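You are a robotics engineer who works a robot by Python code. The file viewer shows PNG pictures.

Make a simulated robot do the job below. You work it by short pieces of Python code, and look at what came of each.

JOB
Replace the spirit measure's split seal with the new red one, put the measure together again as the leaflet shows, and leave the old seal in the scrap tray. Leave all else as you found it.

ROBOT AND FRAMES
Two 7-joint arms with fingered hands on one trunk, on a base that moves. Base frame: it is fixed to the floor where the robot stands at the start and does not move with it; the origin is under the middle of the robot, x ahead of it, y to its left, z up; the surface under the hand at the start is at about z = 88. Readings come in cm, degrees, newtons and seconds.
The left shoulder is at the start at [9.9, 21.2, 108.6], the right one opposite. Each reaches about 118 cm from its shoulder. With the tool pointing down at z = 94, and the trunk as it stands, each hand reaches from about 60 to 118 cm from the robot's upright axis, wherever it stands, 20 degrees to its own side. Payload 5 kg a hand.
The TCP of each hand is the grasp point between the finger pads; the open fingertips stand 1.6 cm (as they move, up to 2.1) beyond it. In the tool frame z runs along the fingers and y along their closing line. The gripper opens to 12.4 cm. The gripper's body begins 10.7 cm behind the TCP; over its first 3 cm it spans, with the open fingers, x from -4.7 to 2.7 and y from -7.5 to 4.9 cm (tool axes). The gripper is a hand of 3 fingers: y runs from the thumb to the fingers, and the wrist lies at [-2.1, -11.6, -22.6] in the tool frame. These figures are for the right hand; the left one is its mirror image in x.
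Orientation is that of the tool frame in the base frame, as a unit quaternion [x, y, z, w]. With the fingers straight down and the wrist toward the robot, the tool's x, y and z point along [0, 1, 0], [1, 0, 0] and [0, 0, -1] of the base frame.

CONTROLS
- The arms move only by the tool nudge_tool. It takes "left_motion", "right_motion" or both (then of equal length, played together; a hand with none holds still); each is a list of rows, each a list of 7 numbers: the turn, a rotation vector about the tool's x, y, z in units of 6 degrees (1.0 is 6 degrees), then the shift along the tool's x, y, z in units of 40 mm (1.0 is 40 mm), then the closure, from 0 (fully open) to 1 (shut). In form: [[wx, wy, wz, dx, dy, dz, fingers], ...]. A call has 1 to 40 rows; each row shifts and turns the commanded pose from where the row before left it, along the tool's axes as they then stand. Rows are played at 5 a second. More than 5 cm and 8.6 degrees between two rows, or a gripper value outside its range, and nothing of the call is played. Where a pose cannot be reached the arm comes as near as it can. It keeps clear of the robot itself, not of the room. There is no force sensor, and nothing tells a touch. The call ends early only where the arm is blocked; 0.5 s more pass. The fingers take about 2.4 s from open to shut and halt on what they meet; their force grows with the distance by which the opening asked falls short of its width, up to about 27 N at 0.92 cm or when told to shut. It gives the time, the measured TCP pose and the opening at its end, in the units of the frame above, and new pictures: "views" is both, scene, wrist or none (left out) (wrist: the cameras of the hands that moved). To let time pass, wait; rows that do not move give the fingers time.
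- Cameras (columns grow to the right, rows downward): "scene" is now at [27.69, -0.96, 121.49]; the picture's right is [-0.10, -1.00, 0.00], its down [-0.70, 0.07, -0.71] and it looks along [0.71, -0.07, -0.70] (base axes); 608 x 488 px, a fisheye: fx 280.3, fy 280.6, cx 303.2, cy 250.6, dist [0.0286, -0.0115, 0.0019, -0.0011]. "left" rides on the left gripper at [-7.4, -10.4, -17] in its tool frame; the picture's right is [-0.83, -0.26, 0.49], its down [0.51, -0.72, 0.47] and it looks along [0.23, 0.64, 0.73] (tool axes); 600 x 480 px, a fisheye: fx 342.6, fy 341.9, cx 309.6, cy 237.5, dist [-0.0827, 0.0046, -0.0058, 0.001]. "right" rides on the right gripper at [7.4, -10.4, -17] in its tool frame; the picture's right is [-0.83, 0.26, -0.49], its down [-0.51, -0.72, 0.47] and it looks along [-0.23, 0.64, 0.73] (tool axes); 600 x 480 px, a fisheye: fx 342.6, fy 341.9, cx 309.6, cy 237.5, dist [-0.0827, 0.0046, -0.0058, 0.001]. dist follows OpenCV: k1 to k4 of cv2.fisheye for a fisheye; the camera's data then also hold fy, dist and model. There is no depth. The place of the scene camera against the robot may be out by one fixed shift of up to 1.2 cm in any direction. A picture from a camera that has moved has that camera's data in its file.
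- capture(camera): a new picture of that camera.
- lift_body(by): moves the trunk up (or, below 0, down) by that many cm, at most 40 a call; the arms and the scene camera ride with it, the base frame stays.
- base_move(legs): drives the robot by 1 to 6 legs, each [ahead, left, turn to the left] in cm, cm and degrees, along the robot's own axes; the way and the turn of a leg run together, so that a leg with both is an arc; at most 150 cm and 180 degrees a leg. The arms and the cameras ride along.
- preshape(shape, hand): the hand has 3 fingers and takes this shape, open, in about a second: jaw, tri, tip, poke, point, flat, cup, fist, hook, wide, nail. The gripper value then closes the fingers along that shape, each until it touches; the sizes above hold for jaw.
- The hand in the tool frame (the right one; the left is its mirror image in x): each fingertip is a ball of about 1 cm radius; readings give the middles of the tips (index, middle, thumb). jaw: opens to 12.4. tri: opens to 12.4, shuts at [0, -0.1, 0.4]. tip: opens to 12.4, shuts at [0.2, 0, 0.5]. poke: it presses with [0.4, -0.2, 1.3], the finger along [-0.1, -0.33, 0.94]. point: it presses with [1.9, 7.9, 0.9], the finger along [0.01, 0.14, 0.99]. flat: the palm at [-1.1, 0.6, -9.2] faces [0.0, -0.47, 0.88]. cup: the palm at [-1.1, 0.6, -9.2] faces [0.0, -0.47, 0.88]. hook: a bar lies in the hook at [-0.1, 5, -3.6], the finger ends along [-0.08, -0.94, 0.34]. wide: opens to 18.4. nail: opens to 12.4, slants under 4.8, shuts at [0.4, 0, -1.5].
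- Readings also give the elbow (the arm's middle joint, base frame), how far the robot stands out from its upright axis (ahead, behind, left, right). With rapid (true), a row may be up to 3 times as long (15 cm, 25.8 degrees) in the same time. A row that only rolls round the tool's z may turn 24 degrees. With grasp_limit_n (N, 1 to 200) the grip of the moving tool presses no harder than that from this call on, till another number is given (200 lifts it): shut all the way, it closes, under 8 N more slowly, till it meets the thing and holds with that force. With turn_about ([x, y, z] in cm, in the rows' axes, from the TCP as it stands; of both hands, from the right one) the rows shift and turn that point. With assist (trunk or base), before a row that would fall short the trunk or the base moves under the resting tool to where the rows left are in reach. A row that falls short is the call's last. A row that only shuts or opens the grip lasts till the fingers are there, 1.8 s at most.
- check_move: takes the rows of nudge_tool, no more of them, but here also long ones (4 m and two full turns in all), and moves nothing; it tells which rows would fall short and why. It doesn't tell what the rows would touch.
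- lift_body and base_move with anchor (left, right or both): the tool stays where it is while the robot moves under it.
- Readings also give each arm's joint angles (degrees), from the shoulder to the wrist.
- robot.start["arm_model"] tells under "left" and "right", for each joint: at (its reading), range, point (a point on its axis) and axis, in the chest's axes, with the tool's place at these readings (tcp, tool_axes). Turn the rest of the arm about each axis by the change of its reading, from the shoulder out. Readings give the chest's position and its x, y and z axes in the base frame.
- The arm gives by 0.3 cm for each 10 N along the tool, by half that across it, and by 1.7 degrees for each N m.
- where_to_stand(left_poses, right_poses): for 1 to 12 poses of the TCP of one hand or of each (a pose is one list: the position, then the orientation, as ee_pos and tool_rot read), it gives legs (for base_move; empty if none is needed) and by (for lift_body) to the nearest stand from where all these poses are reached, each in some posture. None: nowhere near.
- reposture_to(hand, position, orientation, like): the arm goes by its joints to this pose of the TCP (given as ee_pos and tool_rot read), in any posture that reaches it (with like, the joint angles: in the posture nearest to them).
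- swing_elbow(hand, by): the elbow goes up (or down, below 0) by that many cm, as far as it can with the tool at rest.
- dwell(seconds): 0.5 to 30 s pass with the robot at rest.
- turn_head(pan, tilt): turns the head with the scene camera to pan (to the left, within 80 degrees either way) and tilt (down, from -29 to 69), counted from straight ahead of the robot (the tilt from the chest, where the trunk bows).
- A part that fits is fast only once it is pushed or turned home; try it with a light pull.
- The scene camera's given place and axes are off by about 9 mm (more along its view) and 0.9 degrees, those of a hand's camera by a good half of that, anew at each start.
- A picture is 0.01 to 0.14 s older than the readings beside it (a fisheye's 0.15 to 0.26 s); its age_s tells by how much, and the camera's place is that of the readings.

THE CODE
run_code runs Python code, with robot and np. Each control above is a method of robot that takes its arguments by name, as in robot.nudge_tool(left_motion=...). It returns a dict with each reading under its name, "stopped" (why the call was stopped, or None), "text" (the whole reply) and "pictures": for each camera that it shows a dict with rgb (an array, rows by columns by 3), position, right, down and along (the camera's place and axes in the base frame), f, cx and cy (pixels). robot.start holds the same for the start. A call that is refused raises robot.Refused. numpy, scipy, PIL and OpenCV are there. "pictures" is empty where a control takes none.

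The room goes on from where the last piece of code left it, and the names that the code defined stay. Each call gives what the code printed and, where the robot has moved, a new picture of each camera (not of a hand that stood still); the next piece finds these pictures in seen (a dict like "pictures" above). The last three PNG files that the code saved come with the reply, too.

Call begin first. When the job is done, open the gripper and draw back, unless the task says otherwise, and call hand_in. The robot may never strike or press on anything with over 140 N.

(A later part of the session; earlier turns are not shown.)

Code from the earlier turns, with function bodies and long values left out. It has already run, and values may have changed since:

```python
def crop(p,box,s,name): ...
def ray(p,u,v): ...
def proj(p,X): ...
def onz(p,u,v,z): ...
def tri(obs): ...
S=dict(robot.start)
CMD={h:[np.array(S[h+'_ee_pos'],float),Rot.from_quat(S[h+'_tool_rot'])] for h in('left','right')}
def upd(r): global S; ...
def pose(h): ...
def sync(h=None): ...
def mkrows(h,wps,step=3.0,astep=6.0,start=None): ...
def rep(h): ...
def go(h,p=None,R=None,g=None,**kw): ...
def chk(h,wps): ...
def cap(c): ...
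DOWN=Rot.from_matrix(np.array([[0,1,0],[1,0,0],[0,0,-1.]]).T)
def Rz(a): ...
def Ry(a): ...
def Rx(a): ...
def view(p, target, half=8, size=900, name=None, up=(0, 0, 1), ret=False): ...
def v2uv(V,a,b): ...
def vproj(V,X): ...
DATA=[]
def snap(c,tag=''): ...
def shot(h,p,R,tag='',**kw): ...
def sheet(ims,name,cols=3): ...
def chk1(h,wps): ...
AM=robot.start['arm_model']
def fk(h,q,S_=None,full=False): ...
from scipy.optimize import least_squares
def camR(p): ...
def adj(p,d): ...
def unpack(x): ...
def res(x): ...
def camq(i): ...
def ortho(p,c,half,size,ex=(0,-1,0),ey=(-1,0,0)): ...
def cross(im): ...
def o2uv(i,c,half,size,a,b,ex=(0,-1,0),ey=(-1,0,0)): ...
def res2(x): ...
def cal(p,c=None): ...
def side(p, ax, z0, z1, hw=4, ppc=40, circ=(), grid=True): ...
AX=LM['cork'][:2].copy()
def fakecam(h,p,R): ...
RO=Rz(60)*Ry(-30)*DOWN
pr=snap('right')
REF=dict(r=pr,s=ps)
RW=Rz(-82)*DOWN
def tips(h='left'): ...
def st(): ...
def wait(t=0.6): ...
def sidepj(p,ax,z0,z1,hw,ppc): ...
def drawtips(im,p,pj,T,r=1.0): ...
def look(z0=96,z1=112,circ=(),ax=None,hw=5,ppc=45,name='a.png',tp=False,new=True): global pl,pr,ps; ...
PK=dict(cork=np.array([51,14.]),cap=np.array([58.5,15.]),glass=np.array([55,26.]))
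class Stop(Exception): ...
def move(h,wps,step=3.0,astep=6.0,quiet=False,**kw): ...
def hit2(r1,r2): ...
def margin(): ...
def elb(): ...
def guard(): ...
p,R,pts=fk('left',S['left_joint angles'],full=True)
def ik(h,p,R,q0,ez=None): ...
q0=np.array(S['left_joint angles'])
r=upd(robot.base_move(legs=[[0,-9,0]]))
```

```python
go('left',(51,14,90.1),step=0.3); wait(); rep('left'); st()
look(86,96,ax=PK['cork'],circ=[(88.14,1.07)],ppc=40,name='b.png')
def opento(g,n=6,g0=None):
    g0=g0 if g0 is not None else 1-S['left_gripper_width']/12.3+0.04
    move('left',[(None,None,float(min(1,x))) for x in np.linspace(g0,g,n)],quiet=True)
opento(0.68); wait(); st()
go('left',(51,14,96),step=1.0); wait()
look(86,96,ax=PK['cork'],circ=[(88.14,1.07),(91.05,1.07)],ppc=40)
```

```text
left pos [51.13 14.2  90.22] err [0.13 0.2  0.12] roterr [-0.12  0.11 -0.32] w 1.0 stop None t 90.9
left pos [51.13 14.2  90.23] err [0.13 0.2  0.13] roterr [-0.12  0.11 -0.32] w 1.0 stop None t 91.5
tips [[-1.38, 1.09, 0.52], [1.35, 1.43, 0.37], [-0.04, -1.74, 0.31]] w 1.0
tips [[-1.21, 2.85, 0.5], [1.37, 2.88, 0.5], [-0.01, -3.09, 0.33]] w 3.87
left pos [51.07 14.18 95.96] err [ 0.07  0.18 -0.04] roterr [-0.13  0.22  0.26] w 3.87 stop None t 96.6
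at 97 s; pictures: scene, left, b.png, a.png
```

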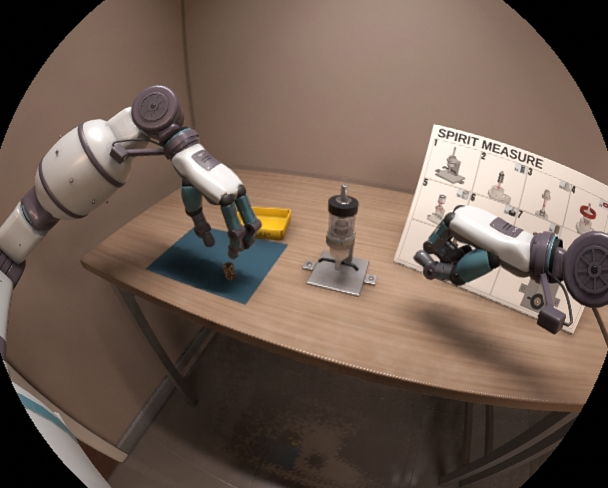

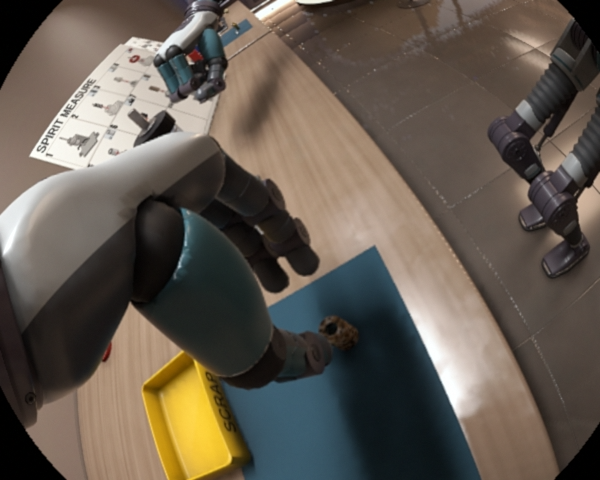

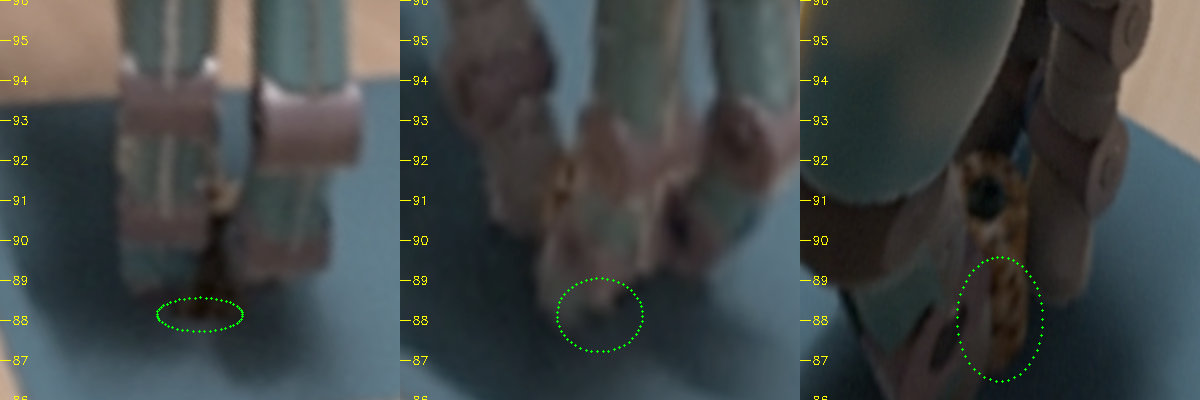

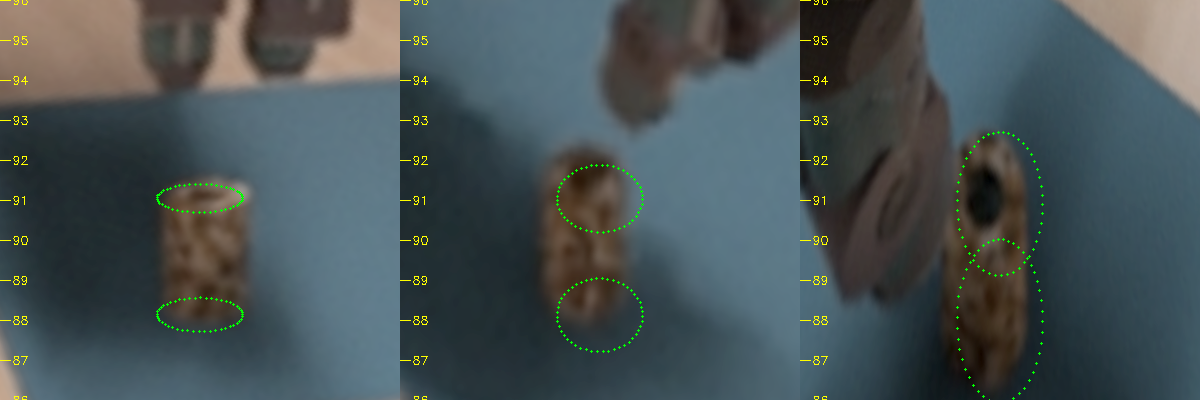

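```python
ERR=[]
def fixcmd(h='left',n=None):
    d=np.mean(ERR,0); CMD[h][0]=CMD[h][0]+d; print('cmd shifted by',d); ERR.clear()
def acc(h='left'): ERR.append(pose(h)[0]-CMD[h][0])
ERR+= [np.array(x) for x in [(0.05,0.51,-0.07),(0.05,0.44,-0.05),(-0.05,0.41,0.08),(-0.18,0.19,0.05),(0.13,0.2,0.12),(0.07,0.18,-0.04)]]
for p in [(51,14,112),(56,5,113),(*AX,113)]:
    go('left',p,RW,0.42,step=2.5); acc(); elb()
fixcmd()
for y in [-150,-130,-110,-40,0,30,60]: print(y,chk1('left',[((*AX,104.1),RW),(None,Rz(y)*DOWN)]))
go('left',(*AX,104.1),step=1.0); wait(); rep('left'); st()
look(97,110,tp=True,circ=[(104.45,2.35)])
```

```text
left pos [ 51.08  14.25 112.13] err [0.08 0.25 0.13] roterr [-0.24  0.21  0.26] w 7.09 stop None t 99.0
elbow [25.09, 41.86, 102.85] margin 13.8 [99.6, 67.4, -20.3, 109.2, 121.0, -105.3, -30.0]
left pos [ 55.99   5.02 113.  ] err [-0.01  0.02  0.  ] roterr [-0.02  0.34  0.26] w 7.09 stop None t 100.4
elbow [33.6, 37.6, 103.78] margin 19.3 [111.1, 57.2, -32.2, 107.5, 115.6, -102.3, -23.0]
left pos [ 60.2   -4.06 113.16] err [-0.04 -0.01  0.16] roterr [-0.13  0.22  0.26] w 7.09 stop None t 101.8
elbow [40.57, 31.42, 104.2] margin 26.5 [114.9, 46.4, -37.0, 104.7, 108.9, -100.5, -17.9]
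cmd shifted by [0.01 0.24 0.04]
-150 every row is in reach
-130 every row is in reach
-110 every row is in reach
-40 every row is in reach
0 every row is in reach
30 every row is in reach
60 every row is in reach
left pos [ 60.08  -4.12 104.1 ] err [-0.16 -0.07  0.  ] roterr [-0.13  0.22  0.26] w 7.09 stop None t 103.9
left pos [ 60.07  -4.13 104.13] err [-0.17 -0.08  0.03] roterr [-0.13  0.22  0.26] w 7.09 stop None t 104.5
tips [[-1.22, 4.51, 0.53], [1.28, 4.57, 0.55], [0.01, -4.75, 0.28]] w 7.09
at 105 s; pictures: scene, left, a.png
```

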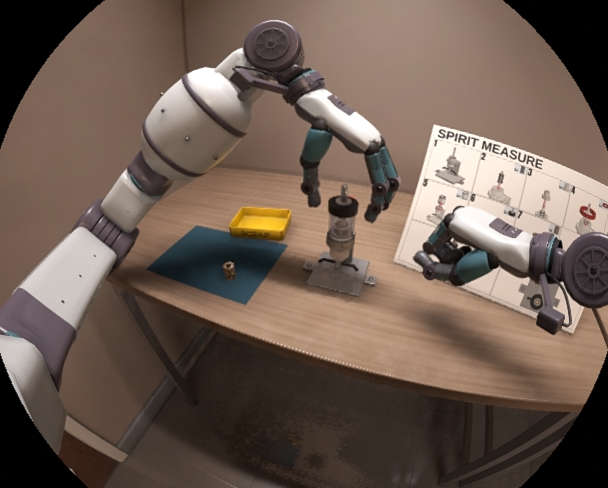

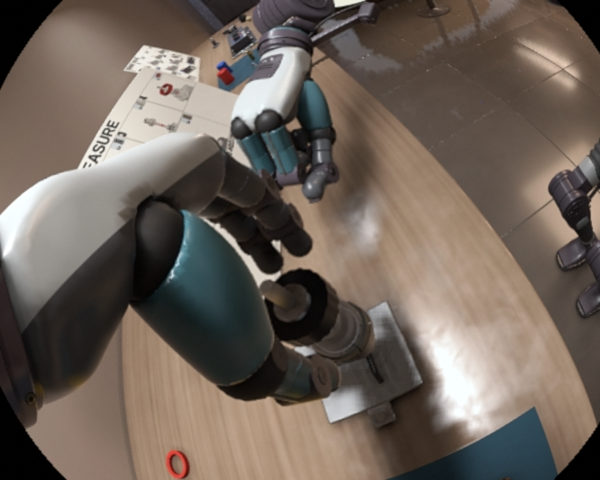

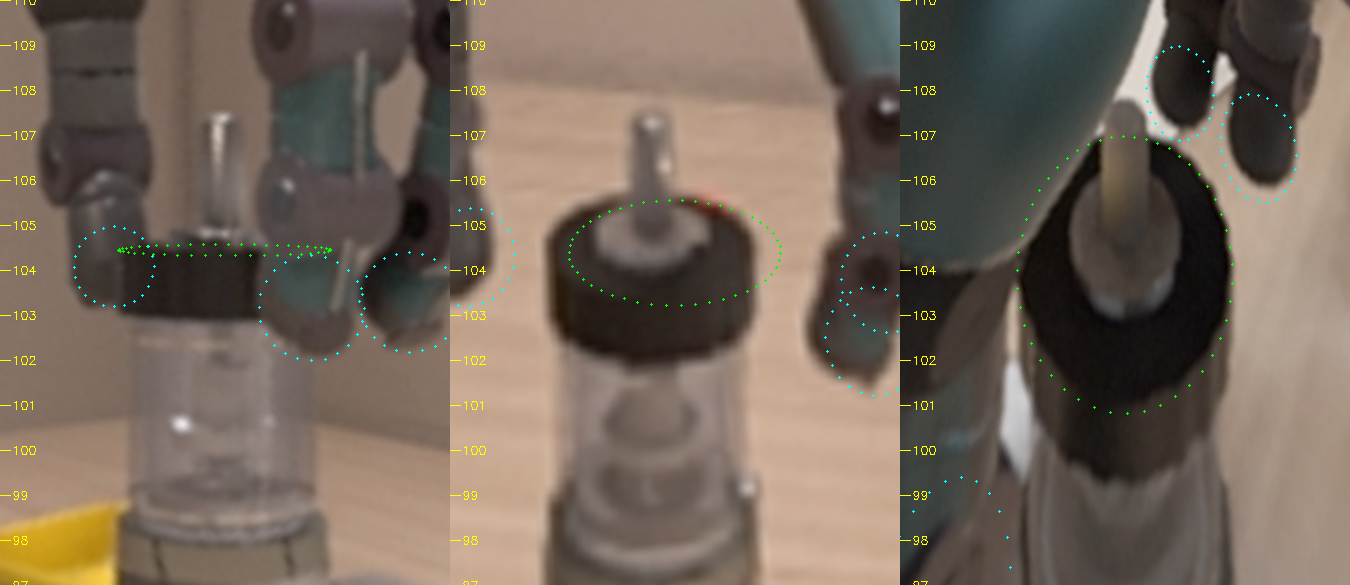

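```python
go('left',(*AX,104.0),None,0.55); go('left',None,None,1.0,grasp_limit_n=8); wait(0.8); st(); rep('left')
look(97,110,name='b.png',ppc=40,circ=[(104.45,2.35)])
go('left',(*AX,104.3),step=0.1); wait(); st(); rep('left')
look(97,110,ppc=40,circ=[(104.45,2.35)])
```

```text
left pos [ 60.06  -4.16 103.98] err [-0.18 -0.11 -0.02] roterr [-0.13  0.22  0.26] w 6.06 stop None t 105.2
left pos [ 60.05  -4.16 103.93] err [-0.19 -0.11 -0.07] roterr [-0.13  0.22  0.26] w 4.0 stop None t 106.5
tips [[-1.29, 2.83, 0.45], [1.29, 2.74, 0.5], [-0.02, -3.18, 0.31]] w 3.92
left pos [ 60.07  -4.18 103.94] err [-0.17 -0.13 -0.06] roterr [-0.24  0.21  0.26] w 3.92 stop None t 107.3
left pos [ 60.09  -4.18 104.01] err [-0.15 -0.13 -0.29] roterr [-0.24  0.21  0.26] w 3.87 stop None t 108.0
tips [[-1.29, 2.83, 0.45], [1.23, 2.81, 0.56], [-0.02, -3.18, 0.31]] w 3.86
left pos [ 60.22  -4.18 104.01] err [-0.02 -0.13 -0.29] roterr [-0.24  0.21  0.26] w 3.86 stop None t 108.6
at 109 s; pictures: scene, left, b.png, a.png
```

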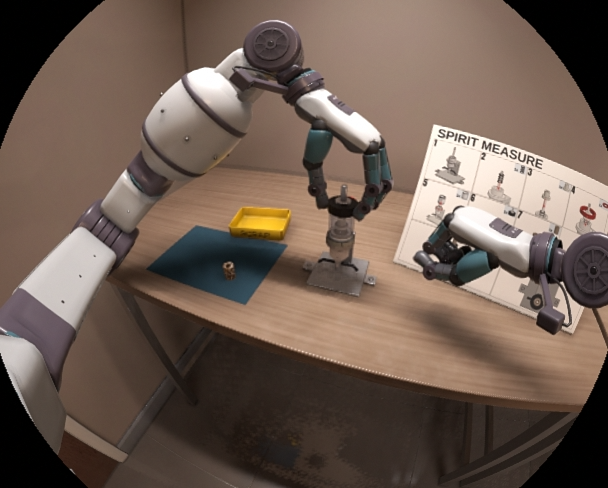

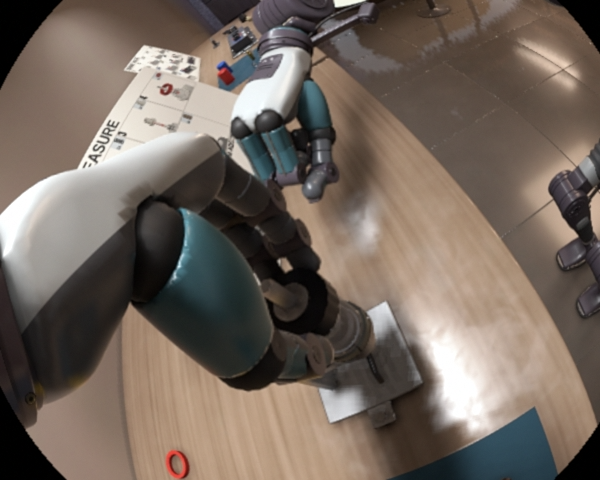

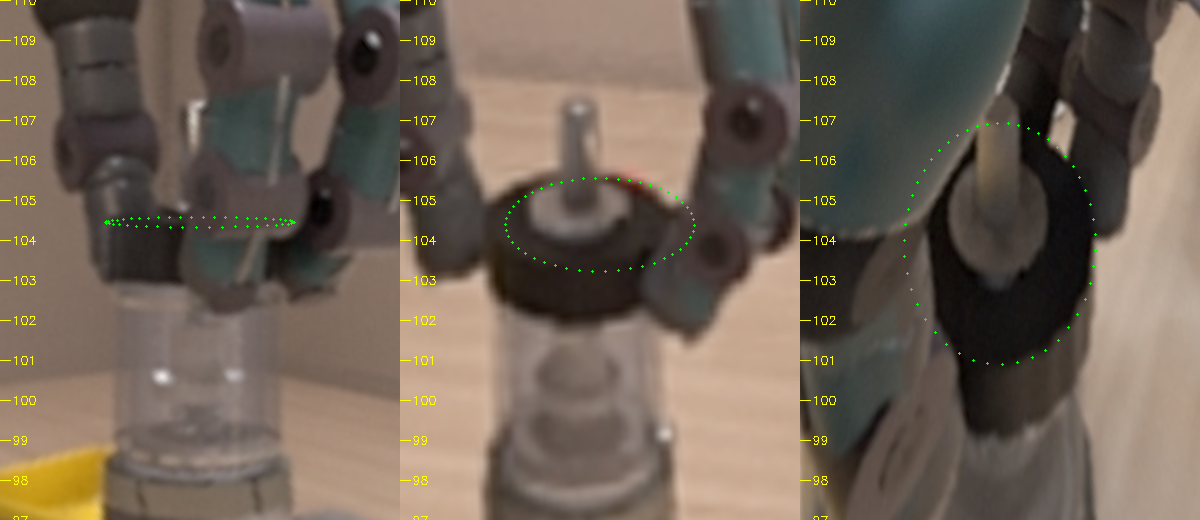

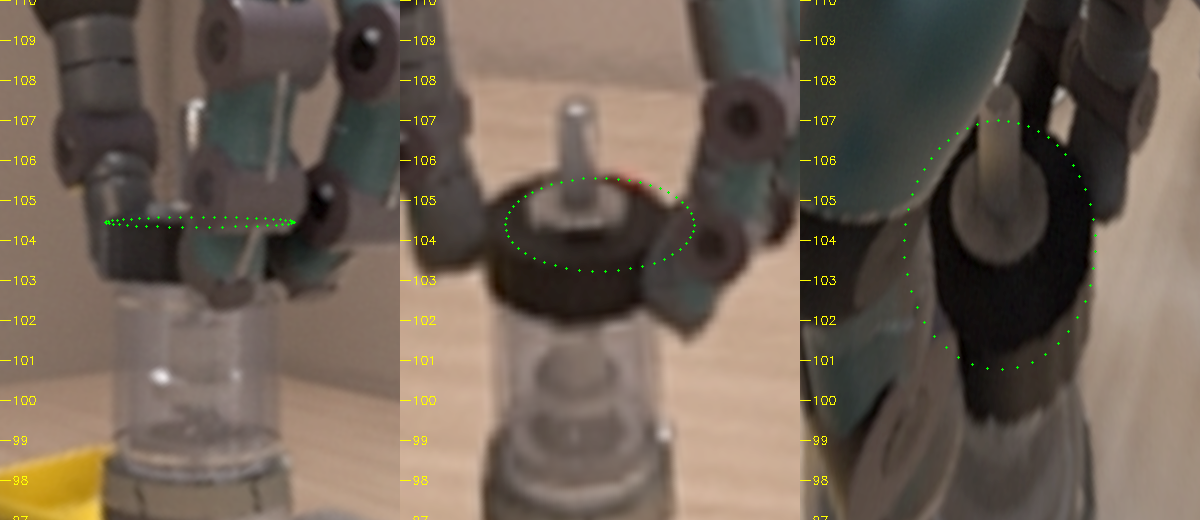

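```python
go('left',(*AX,104.05),step=0.1,grasp_limit_n=25); wait(0.8); st()
for y in [-62,-42,-22]:
    go('left',(*AX,104.08),Rz(y)*DOWN,astep=4); st()
wait(); elb()
look(97,110,ppc=45,circ=[(104.45,2.35)])
```

```text
left pos [ 60.24  -4.08 104.05] err [ 0.   -0.03  0.  ] roterr [-0.12  0.11  0.15] w 3.73 stop None t 109.3
tips [[-1.3, 2.66, 0.47], [1.34, 2.74, 0.43], [-0.03, -3.1, 0.3]] w 3.69
left pos [ 60.17  -4.22 103.94] err [-0.07 -0.17 -0.14] roterr [ 0.11  0.03 -0.34] w 3.58 stop None t 111.5
tips [[-1.3, 2.62, 0.51], [1.34, 2.74, 0.43], [-0.01, -3.15, 0.27]] w 3.58
left pos [ 60.22  -4.26 103.99] err [-0.02 -0.21 -0.09] roterr [ 0.06  0.15 -0.1 ] w 3.58 stop None t 112.9
tips [[-1.3, 2.62, 0.51], [1.34, 2.74, 0.43], [-0.05, -3.14, 0.32]] w 3.58
left pos [ 60.27  -4.26 104.02] err [ 0.03 -0.21 -0.06] roterr [-0.13 -0.22  0.4 ] w 3.62 stop None t 114.3
tips [[-1.15, 2.62, 0.55], [1.34, 2.74, 0.43], [-0.18, -3.19, 0.21]] w 3.62
elbow [34.88, 36.23, 102.58] margin 20.8 [109.7, 55.0, -43.5, 126.4, 75.1, -95.0, 40.6]
at 115 s; pictures: scene, left, a.png
```

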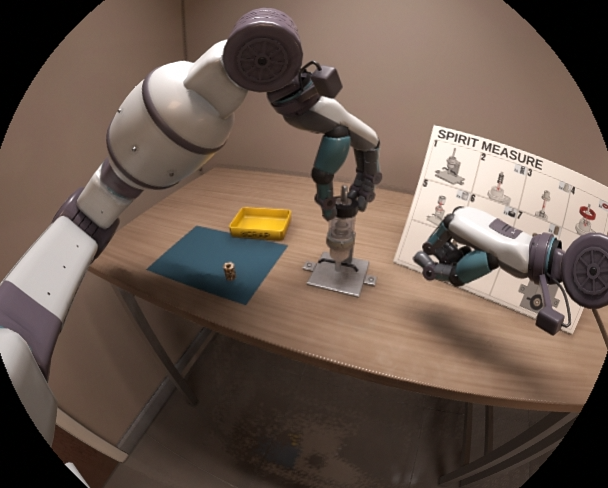

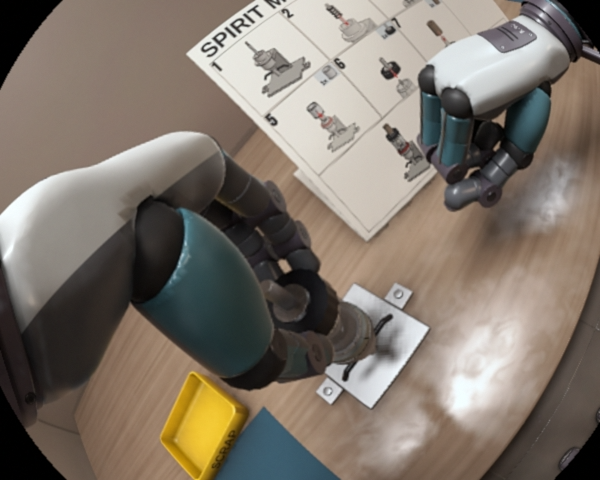

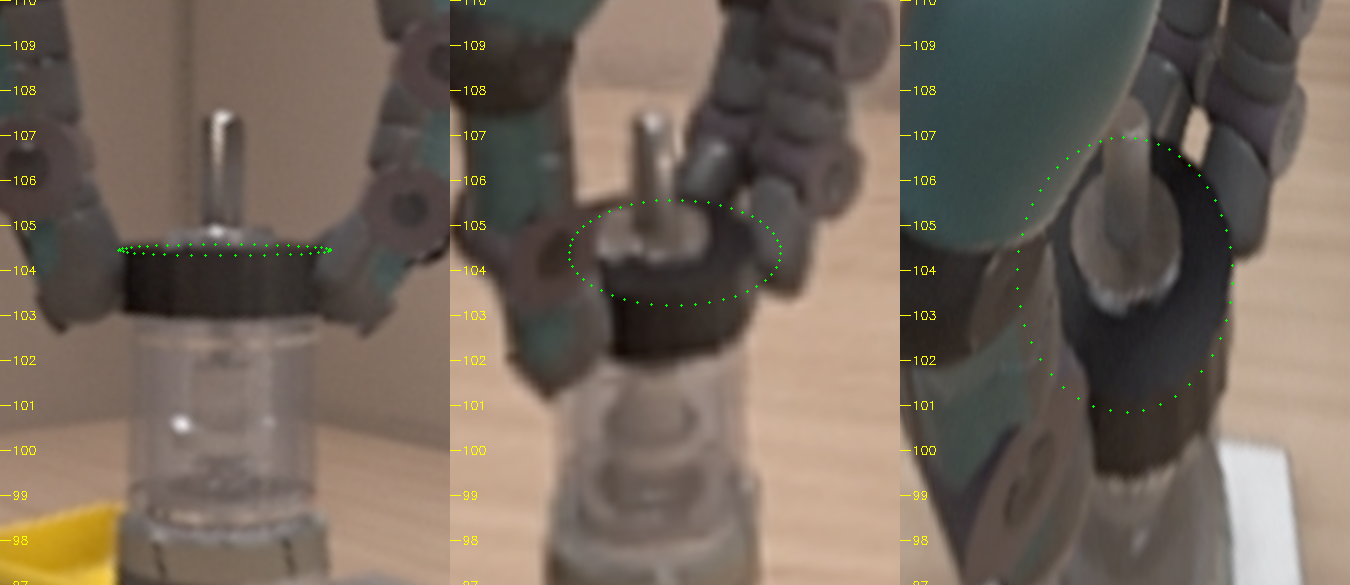

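```python
def prof(p,z0=95,z1=109,w=(-0.9,0.3),ax=None):
    im=side(cal(p),AX if ax is None else ax,z0,z1,3,100,grid=False).astype(float).mean(2)
    return im[:,int(300+w[0]*100):int(300+w[1]*100)].mean(1)
from scipy.ndimage import gaussian_filter1d as gf
def edges(p,wins,z0=95,z1=109,w=(-1.6,-0.6)):
    g=np.abs(gf(prof(p,z0,z1,w),4,order=1));o=[]
    for a,b in wins:
        i0,i1=int((z1-b)*100),int((z1-a)*100);o.append(round(z1-(i0+np.argmax(g[i0:i1])+.5)/100,2))
    return o
W=[(102.6,103.6),(104.2,104.9),(95.7,96.5),(96.6,97.2)]
R_=[d for d in DATA if d['cam']=='right']
for d in [REF['r']]+R_[-4:]: print(edges(d,W))
for y in [-2,18,38]:
    go('left',(*AX,104.15),Rz(y)*DOWN,astep=4); st(); wait(); print(edges(snap('right'),W))
elb()
look(97,110,ppc=45,circ=[(104.45,2.35)])
```

```text
[np.float64(102.82), np.float64(104.4), np.float64(95.84), np.float64(96.98)]
[np.float64(102.9), np.float64(104.44), np.float64(95.9), np.float64(97.04)]
[np.float64(102.9), np.float64(104.78), np.float64(95.9), np.float64(97.06)]
[np.float64(102.92), np.float64(104.48), np.float64(95.86), np.float64(97.06)]
[np.float64(102.92), np.float64(104.48), np.float64(96.34), np.float64(97.04)]
left pos [ 60.33  -4.19 104.12] err [ 0.09 -0.14 -0.03] roterr [-0.   -0.16 -0.11] w 3.62 stop None t 116.4
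tips [[-1.15, 2.62, 0.55], [1.24, 2.72, 0.5], [-0.12, -3.21, 0.36]] w 3.62
[np.float64(102.96), np.float64(104.52), np.float64(96.36), np.float64(97.04)]
left pos [ 60.32  -4.21 104.13] err [ 0.08 -0.16 -0.02] roterr [-0.03  0.16 -0.02] w 3.55 stop None t 118.3
tips [[-1.19, 2.63, 0.49], [1.32, 2.68, 0.49], [-0.12, -3.06, 0.4]] w 3.55
[np.float64(102.94), np.float64(104.52), np.float64(96.32), np.float64(97.04)]
left pos [ 60.36  -4.2  104.11] err [ 0.12 -0.15 -0.04] roterr [-0.2  -0.16 -0.21] w 3.57 stop None t 120.3
tips [[-1.21, 2.64, 0.55], [1.32, 2.68, 0.49], [0.0, -3.1, 0.38]] w 3.57
[np.float64(102.72), np.float64(104.74), np.float64(96.36), np.float64(97.06)]
elbow [38.5, 32.29, 117.4] margin 25.3 [141.0, 49.4, -81.1, 126.1, 73.9, -114.4, 106.4]
at 121 s; pictures: scene, left, a.png
```

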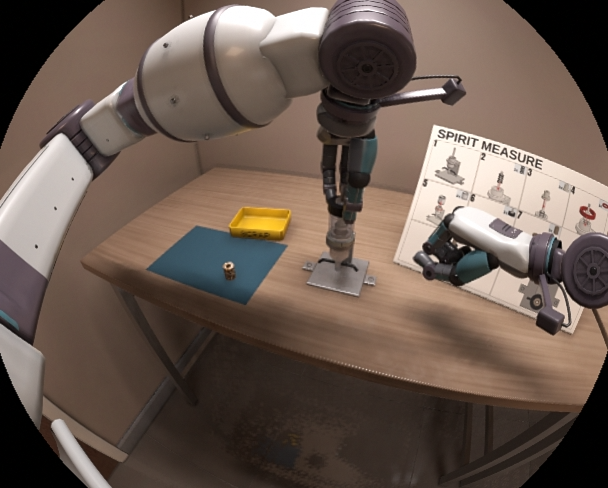

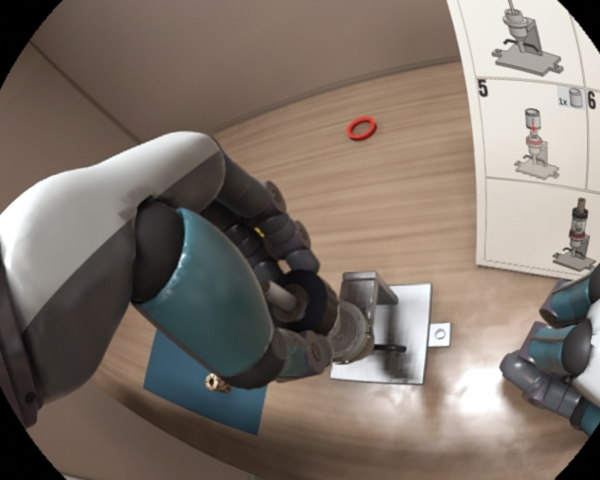

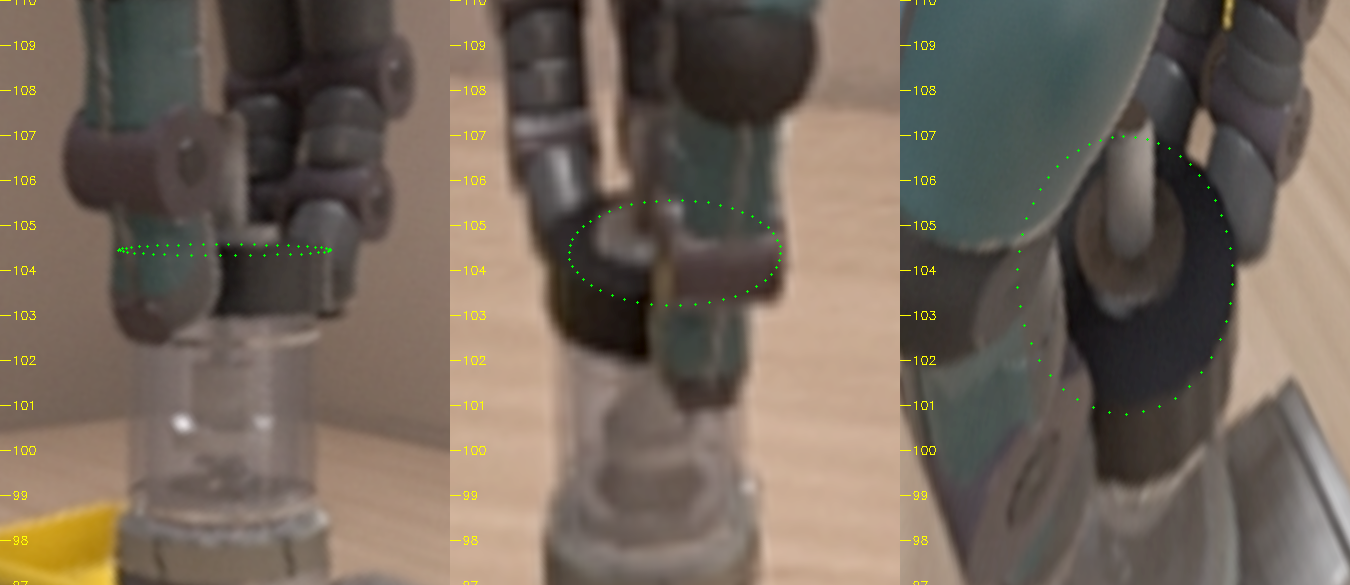

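```python
opento(0.45,4); wait(); st()
def turn(y0,y1,z0,z1,astep=5,ax=None):
    ax=AX if ax is None else ax
    n=int(np.ceil(abs(y1-y0)/astep))
    move('left',[((*ax,z0+(z1-z0)*k/n),Rz(y0+(y1-y0)*k/n)*DOWN) for k in range(1,n+1)],astep=8.5)
turn(38,-20,104.15,104.15,8); wait(); a_=snap('right'); print(edges(a_,W)); elb()
turn(-20,-82,104.15,104.15,8); wait(); elb()
look(97,110,ppc=45,circ=[(104.45,2.35)]); print(edges(pr,W))
sheet([side(cal(d),AX,96,108.5,3,70) for d in (REF['r'],R_[-4],a_,pr)],'b.png',4)
```

```text
tips [[-1.22, 4.4, 0.56], [1.21, 4.38, 0.43], [0.09, -4.5, 0.39]] w 6.62
left pos [ 60.19  -4.3  104.3 ] err [-0.05 -0.25  0.15] roterr [ 0.13 -0.19  0.21] w 6.62 stop None t 125.9
[np.float64(102.98), np.float64(104.52), np.float64(96.36), np.float64(97.04)]
elbow [30.64, 39.51, 113.41] margin 16.9 [136.7, 62.7, -75.5, 126.6, 81.5, -80.2, 46.3]
left pos [ 60.21  -4.03 104.21] err [-0.03  0.02  0.06] roterr [-0.11 -0.01  0.15] w 6.62 stop None t 128.7
elbow [33.09, 38.5, 110.81] margin 18.3 [127.7, 60.1, -69.0, 110.5, 116.5, -77.7, -28.1]
[np.float64(102.98), np.float64(104.56), np.float64(95.9), np.float64(97.06)]
at 129 s; pictures: scene, left, a.png, b.png
```

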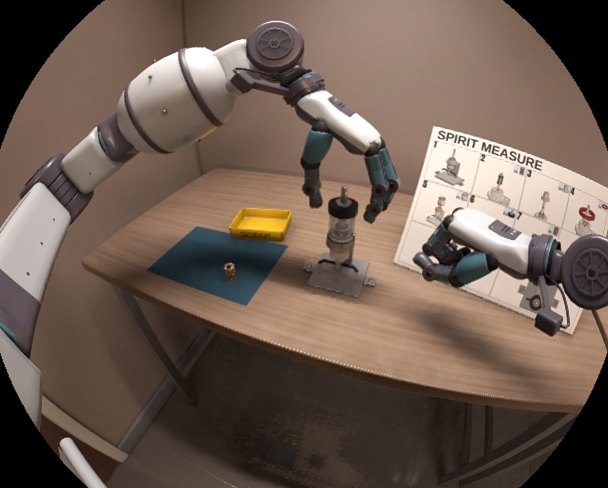

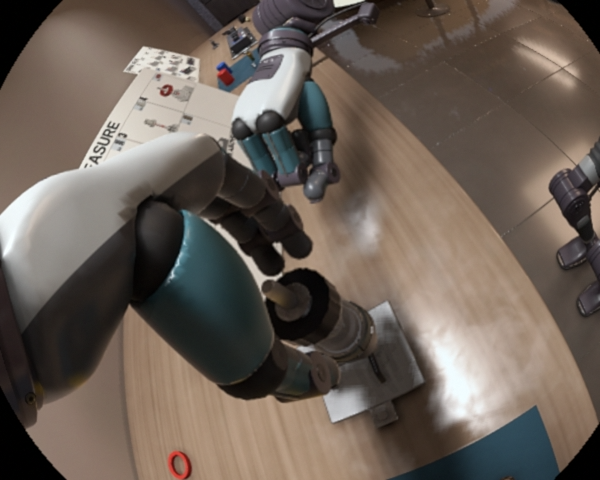

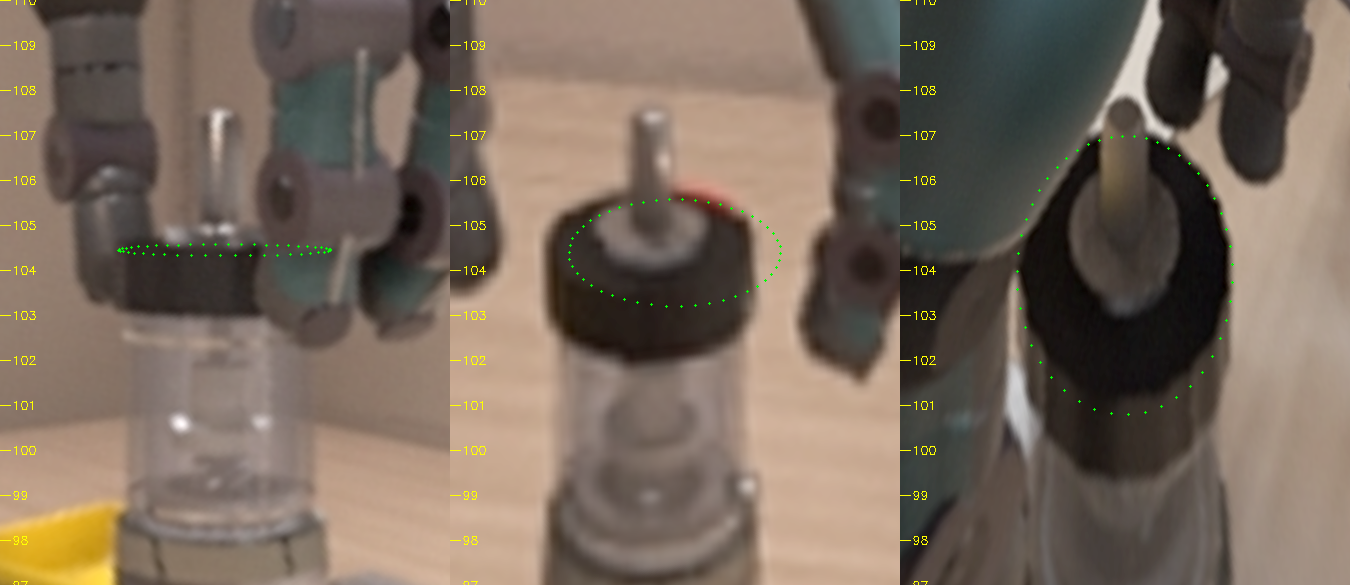

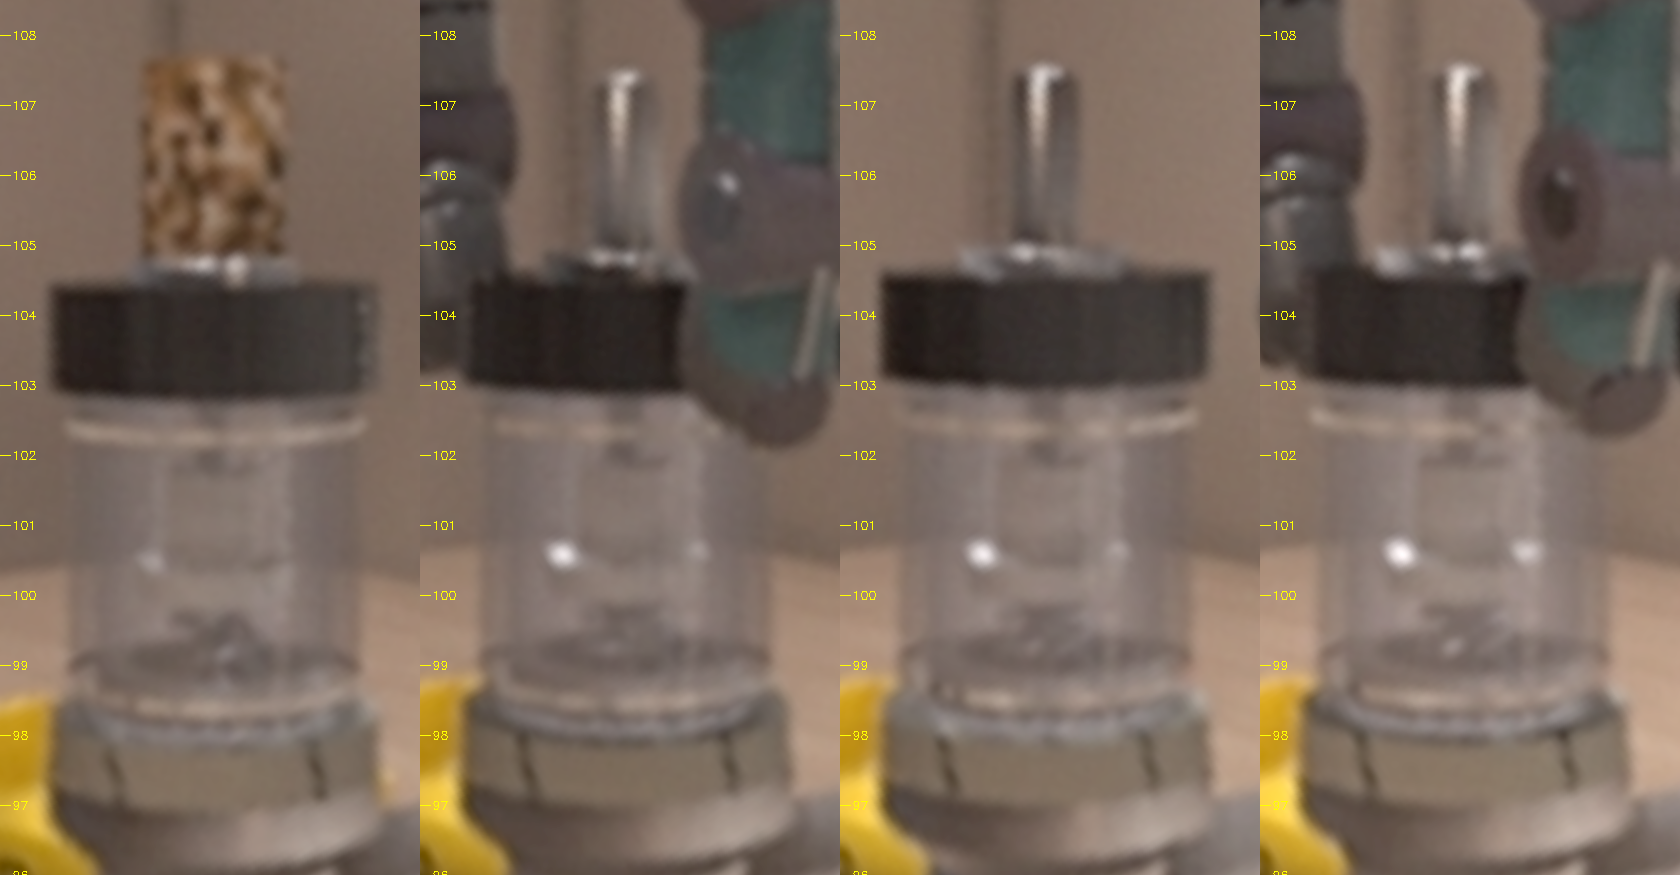

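```python
AXC=AX+np.array([0,0.05])
turn(-82,-122,104.15,104.15,8,AXC); elb()
go('left',None,None,0.58,quiet=True); go('left',None,None,1.0,grasp_limit_n=20); wait(0.8); st(); rep('left')
turn(-122,-57,104.15,104.25,5,AXC); st(); wait(); print(edges(snap('right'),W))
turn(-57,8,104.25,104.32,5,AXC); st(); wait(); print(edges(snap('right'),W))
go('left',(*AXC,104.52),step=0.1); wait(); rep('left')
look(97,110,ppc=45,circ=[(104.45,2.35)]); print(edges(pr,W))
```

```text
left pos [ 60.3   -4.07 104.06] err [ 0.06 -0.07 -0.09] roterr [-0.22  0.06 -0.41] w 6.62 stop None t 130.7
elbow [39.02, 33.47, 109.76] margin 24.2 [126.3, 50.8, -67.7, 99.0, 129.5, -97.6, -63.4]
left pos [ 60.27  -4.04 104.07] err [ 0.03 -0.04 -0.08] roterr [-0.27  0.32 -0.16] w 3.84 stop None t 133.5
tips [[-1.31, 2.93, 0.46], [1.35, 2.81, 0.51], [-0.02, -3.0, 0.2]] w 3.86
left pos [ 60.27  -4.04 104.07] err [ 0.03 -0.04 -0.08] roterr [-0.27  0.32 -0.16] w 3.86 stop None t 134.3
left pos [ 60.29  -4.07 104.14] err [ 0.05 -0.07 -0.11] roterr [-0.14  0.08 -0.01] w 3.72 stop None t 137.3
tips [[-1.28, 2.84, 0.54], [1.35, 2.81, 0.51], [-0.02, -3.0, 0.2]] w 3.72
[np.float64(103.02), np.float64(104.88), np.float64(96.34), np.float64(97.04)]
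left pos [ 60.16  -4.16 104.21] err [-0.08 -0.16 -0.11] roterr [0.08 0.09 0.19] w 3.76 stop None t 140.8
tips [[-1.19, 2.78, 0.52], [1.35, 2.81, 0.51], [-0.02, -3.0, 0.2]] w 3.76
[np.float64(103.06), np.float64(104.58), np.float64(96.34), np.float64(97.06)]
left pos [ 60.16  -4.15 104.23] err [-0.08 -0.15 -0.29] roterr [0.08 0.09 0.19] w 3.76 stop None t 141.9
left pos [ 60.17  -4.15 104.23] err [-0.07 -0.15 -0.29] roterr [0.08 0.09 0.19] w 3.76 stop None t 142.5
[np.float64(103.06), np.float64(104.58), np.float64(96.34), np.float64(97.06)]
at 143 s; pictures: scene, left, a.png
```

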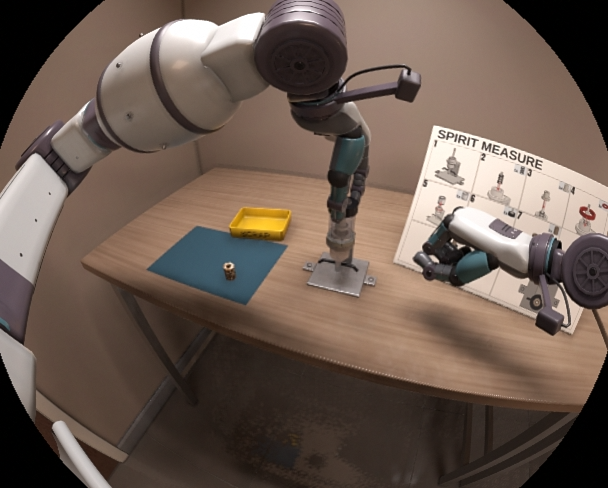

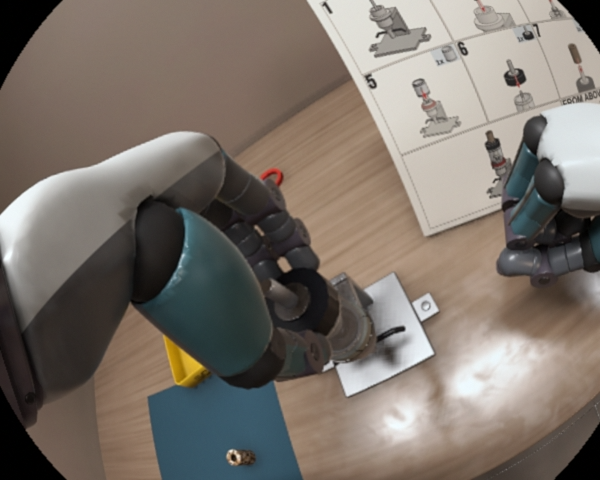

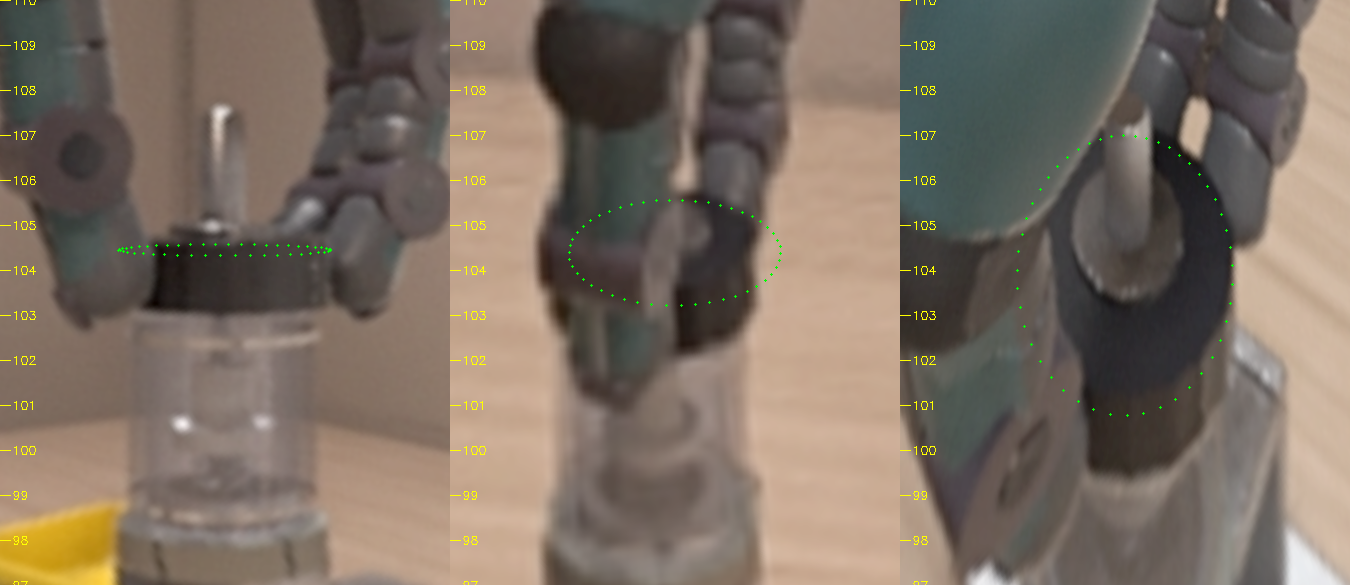

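```python
def fl(x): return [float(v) for v in x]
go('left',(*AXC,104.25),step=0.15,quiet=True); opento(0.45,4); wait(0.5)
turn(8,-122,104.25,104.22,8,AXC); elb()
go('left',None,None,0.58,quiet=True); go('left',None,None,1.0,grasp_limit_n=20); wait(0.8); st(); rep('left')
z0=pose('left')[0][2]
turn(-122,-82,104.22,104.33,5,AXC); wait(); print(fl(edges(snap('right'),W)))
turn(-82,-37,104.33,104.42,5,AXC); wait(); print(fl(edges(snap('right'),W)))
turn(-37,8,104.42,104.48,5,AXC); st(); wait(); print(fl(edges(snap('right'),W)))
go('left',(*AXC,104.65),step=0.1); wait(); rep('left')
look(97,110,ppc=45,circ=[(104.45,2.35)]); print(fl(edges(pr,W)))
```

```text
left pos [ 60.22  -3.97 104.25] err [-0.02  0.03  0.03] roterr [-0.19  0.17 -0.27] w 6.66 stop None t 149.9
elbow [39.03, 33.52, 109.66] margin 24.2 [125.9, 50.7, -67.1, 99.0, 129.1, -97.9, -63.1]
left pos [ 60.21  -3.94 104.27] err [-0.03  0.06  0.05] roterr [-0.11  0.03 -0.16] w 3.89 stop None t 152.3
tips [[-1.13, 2.79, 0.34], [1.25, 2.95, 0.51], [-0.02, -2.96, 0.34]] w 3.89
left pos [ 60.22  -3.94 104.24] err [-0.02  0.06  0.02] roterr [-0.22  0.06 -0.16] w 3.89 stop None t 153.1
left pos [ 60.19  -4.12 104.4 ] err [-0.05 -0.12  0.07] roterr [-0.12  0.11 -0.2 ] w 3.72 stop None t 155.7
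[103.22, 104.72, 96.04, 97.18]
left pos [ 60.29  -4.05 104.41] err [ 0.05 -0.05 -0.01] roterr [-0.41  0.05 -0.18] w 3.48 stop None t 158.5
[102.92, 104.46, 96.16, 96.88]
left pos [ 60.15  -4.1  104.55] err [-0.09 -0.1   0.07] roterr [-0.47 -0.2  -0.05] w 3.38 stop None t 161.2
tips [[-1.2, 2.79, 0.5], [1.21, 2.88, 0.55], [-0.06, -3.05, 0.41]] w 3.38
[102.96, 104.48, 96.16, 96.88]
left pos [ 60.15  -4.09 104.56] err [-0.09 -0.09 -0.09] roterr [-0.01  0.16 -0.13] w 3.38 stop None t 162.2
left pos [ 60.15  -4.09 104.56] err [-0.09 -0.09 -0.09] roterr [-0.01  0.16 -0.13] w 3.38 stop None t 162.8
[102.96, 104.5, 96.16, 96.86]
at 163 s; pictures: scene, left, a.png
```

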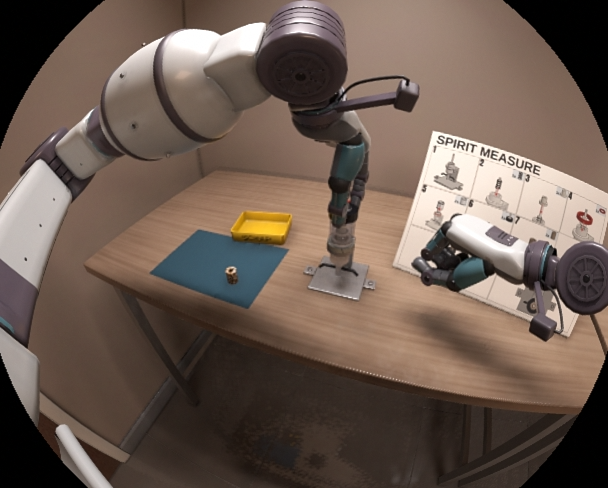

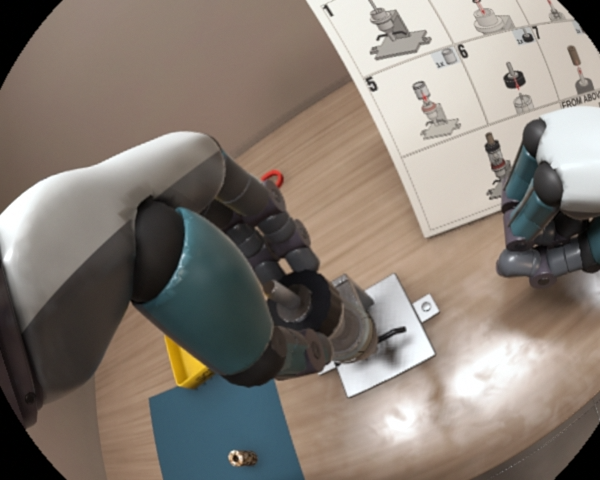

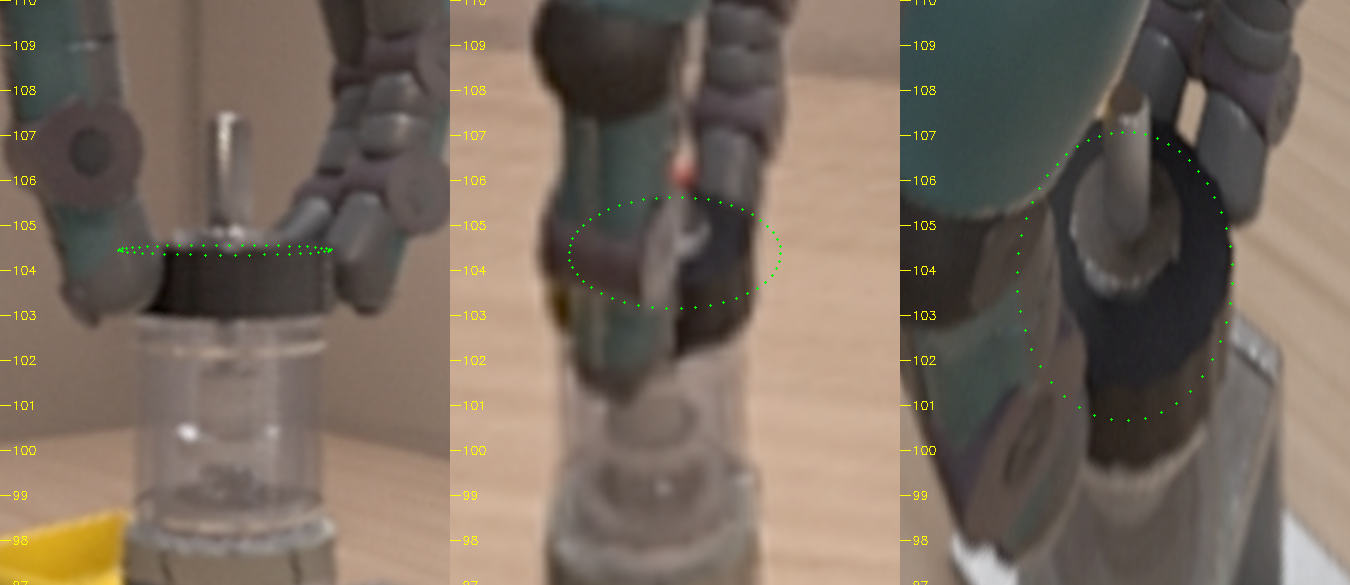

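```python
W2=[(102.6,103.9),(96.6,97.4)]
def rise():
    p=snap('right'); e=edges(p,W2); return round(float(e[0]-e[1]-5.86),2)
def stroke_off(z):
    go('left',(*AXC,z+0.05),step=0.15,quiet=True); opento(0.45,4); wait(0.5)
    turn(8,-122,z+0.05,z,8,AXC)
    go('left',None,None,0.58,quiet=True); go('left',None,None,1.0,grasp_limit_n=16); wait(0.8); st()
    turn(-122,-82,z,z+.11,5,AXC); wait(); print(rise())
    turn(-82,-37,z+.11,z+.19,5,AXC); wait(); print(rise())
    turn(-37,8,z+.19,z+.24,5,AXC); st(); wait(); print(rise())
    go('left',(*AXC,z+.42),step=0.1); wait(); print(rise())
stroke_off(104.28); elb()
look(97,110,ppc=45,circ=[(104.45,2.35)])
```

```text
left pos [ 60.3  -4.1 104.5] err [ 0.06 -0.1   0.22] roterr [-0.03 -0.11 -0.41] w 6.75 stop None t 171.1
left pos [ 60.27  -4.02 104.44] err [ 0.03 -0.02  0.16] roterr [-0.11  0.03 -0.05] w 3.99 stop None t 173.5
tips [[-1.2, 2.81, 0.49], [1.23, 2.87, 0.53], [0.0, -3.07, 0.4]] w 3.83
left pos [ 60.25  -4.16 104.47] err [ 0.01 -0.16  0.08] roterr [-0.35  0.09 -0.09] w 3.74 stop None t 176.3
0.24
left pos [ 60.24  -4.2  104.49] err [ 0.   -0.2   0.02] roterr [-0.26  0.26 -0.02] w 3.76 stop None t 179.0
0.28
left pos [ 60.26  -4.09 104.47] err [ 0.02 -0.09 -0.05] roterr [-0.48 -0.03  0.03] w 3.76 stop None t 181.8
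tips [[-1.26, 2.82, 0.54], [1.28, 2.92, 0.46], [0.08, -2.96, 0.35]] w 3.76
0.32
left pos [ 60.29  -4.11 104.51] err [ 0.05 -0.11 -0.19] roterr [-0.33  0.14  0.11] w 3.72 stop None t 183.1
0.3
elbow [34.03, 37.12, 115.94] margin 19.8 [135.3, 57.4, -76.7, 129.0, 71.5, -96.0, 76.6]
at 184 s; pictures: scene, left, a.png
```

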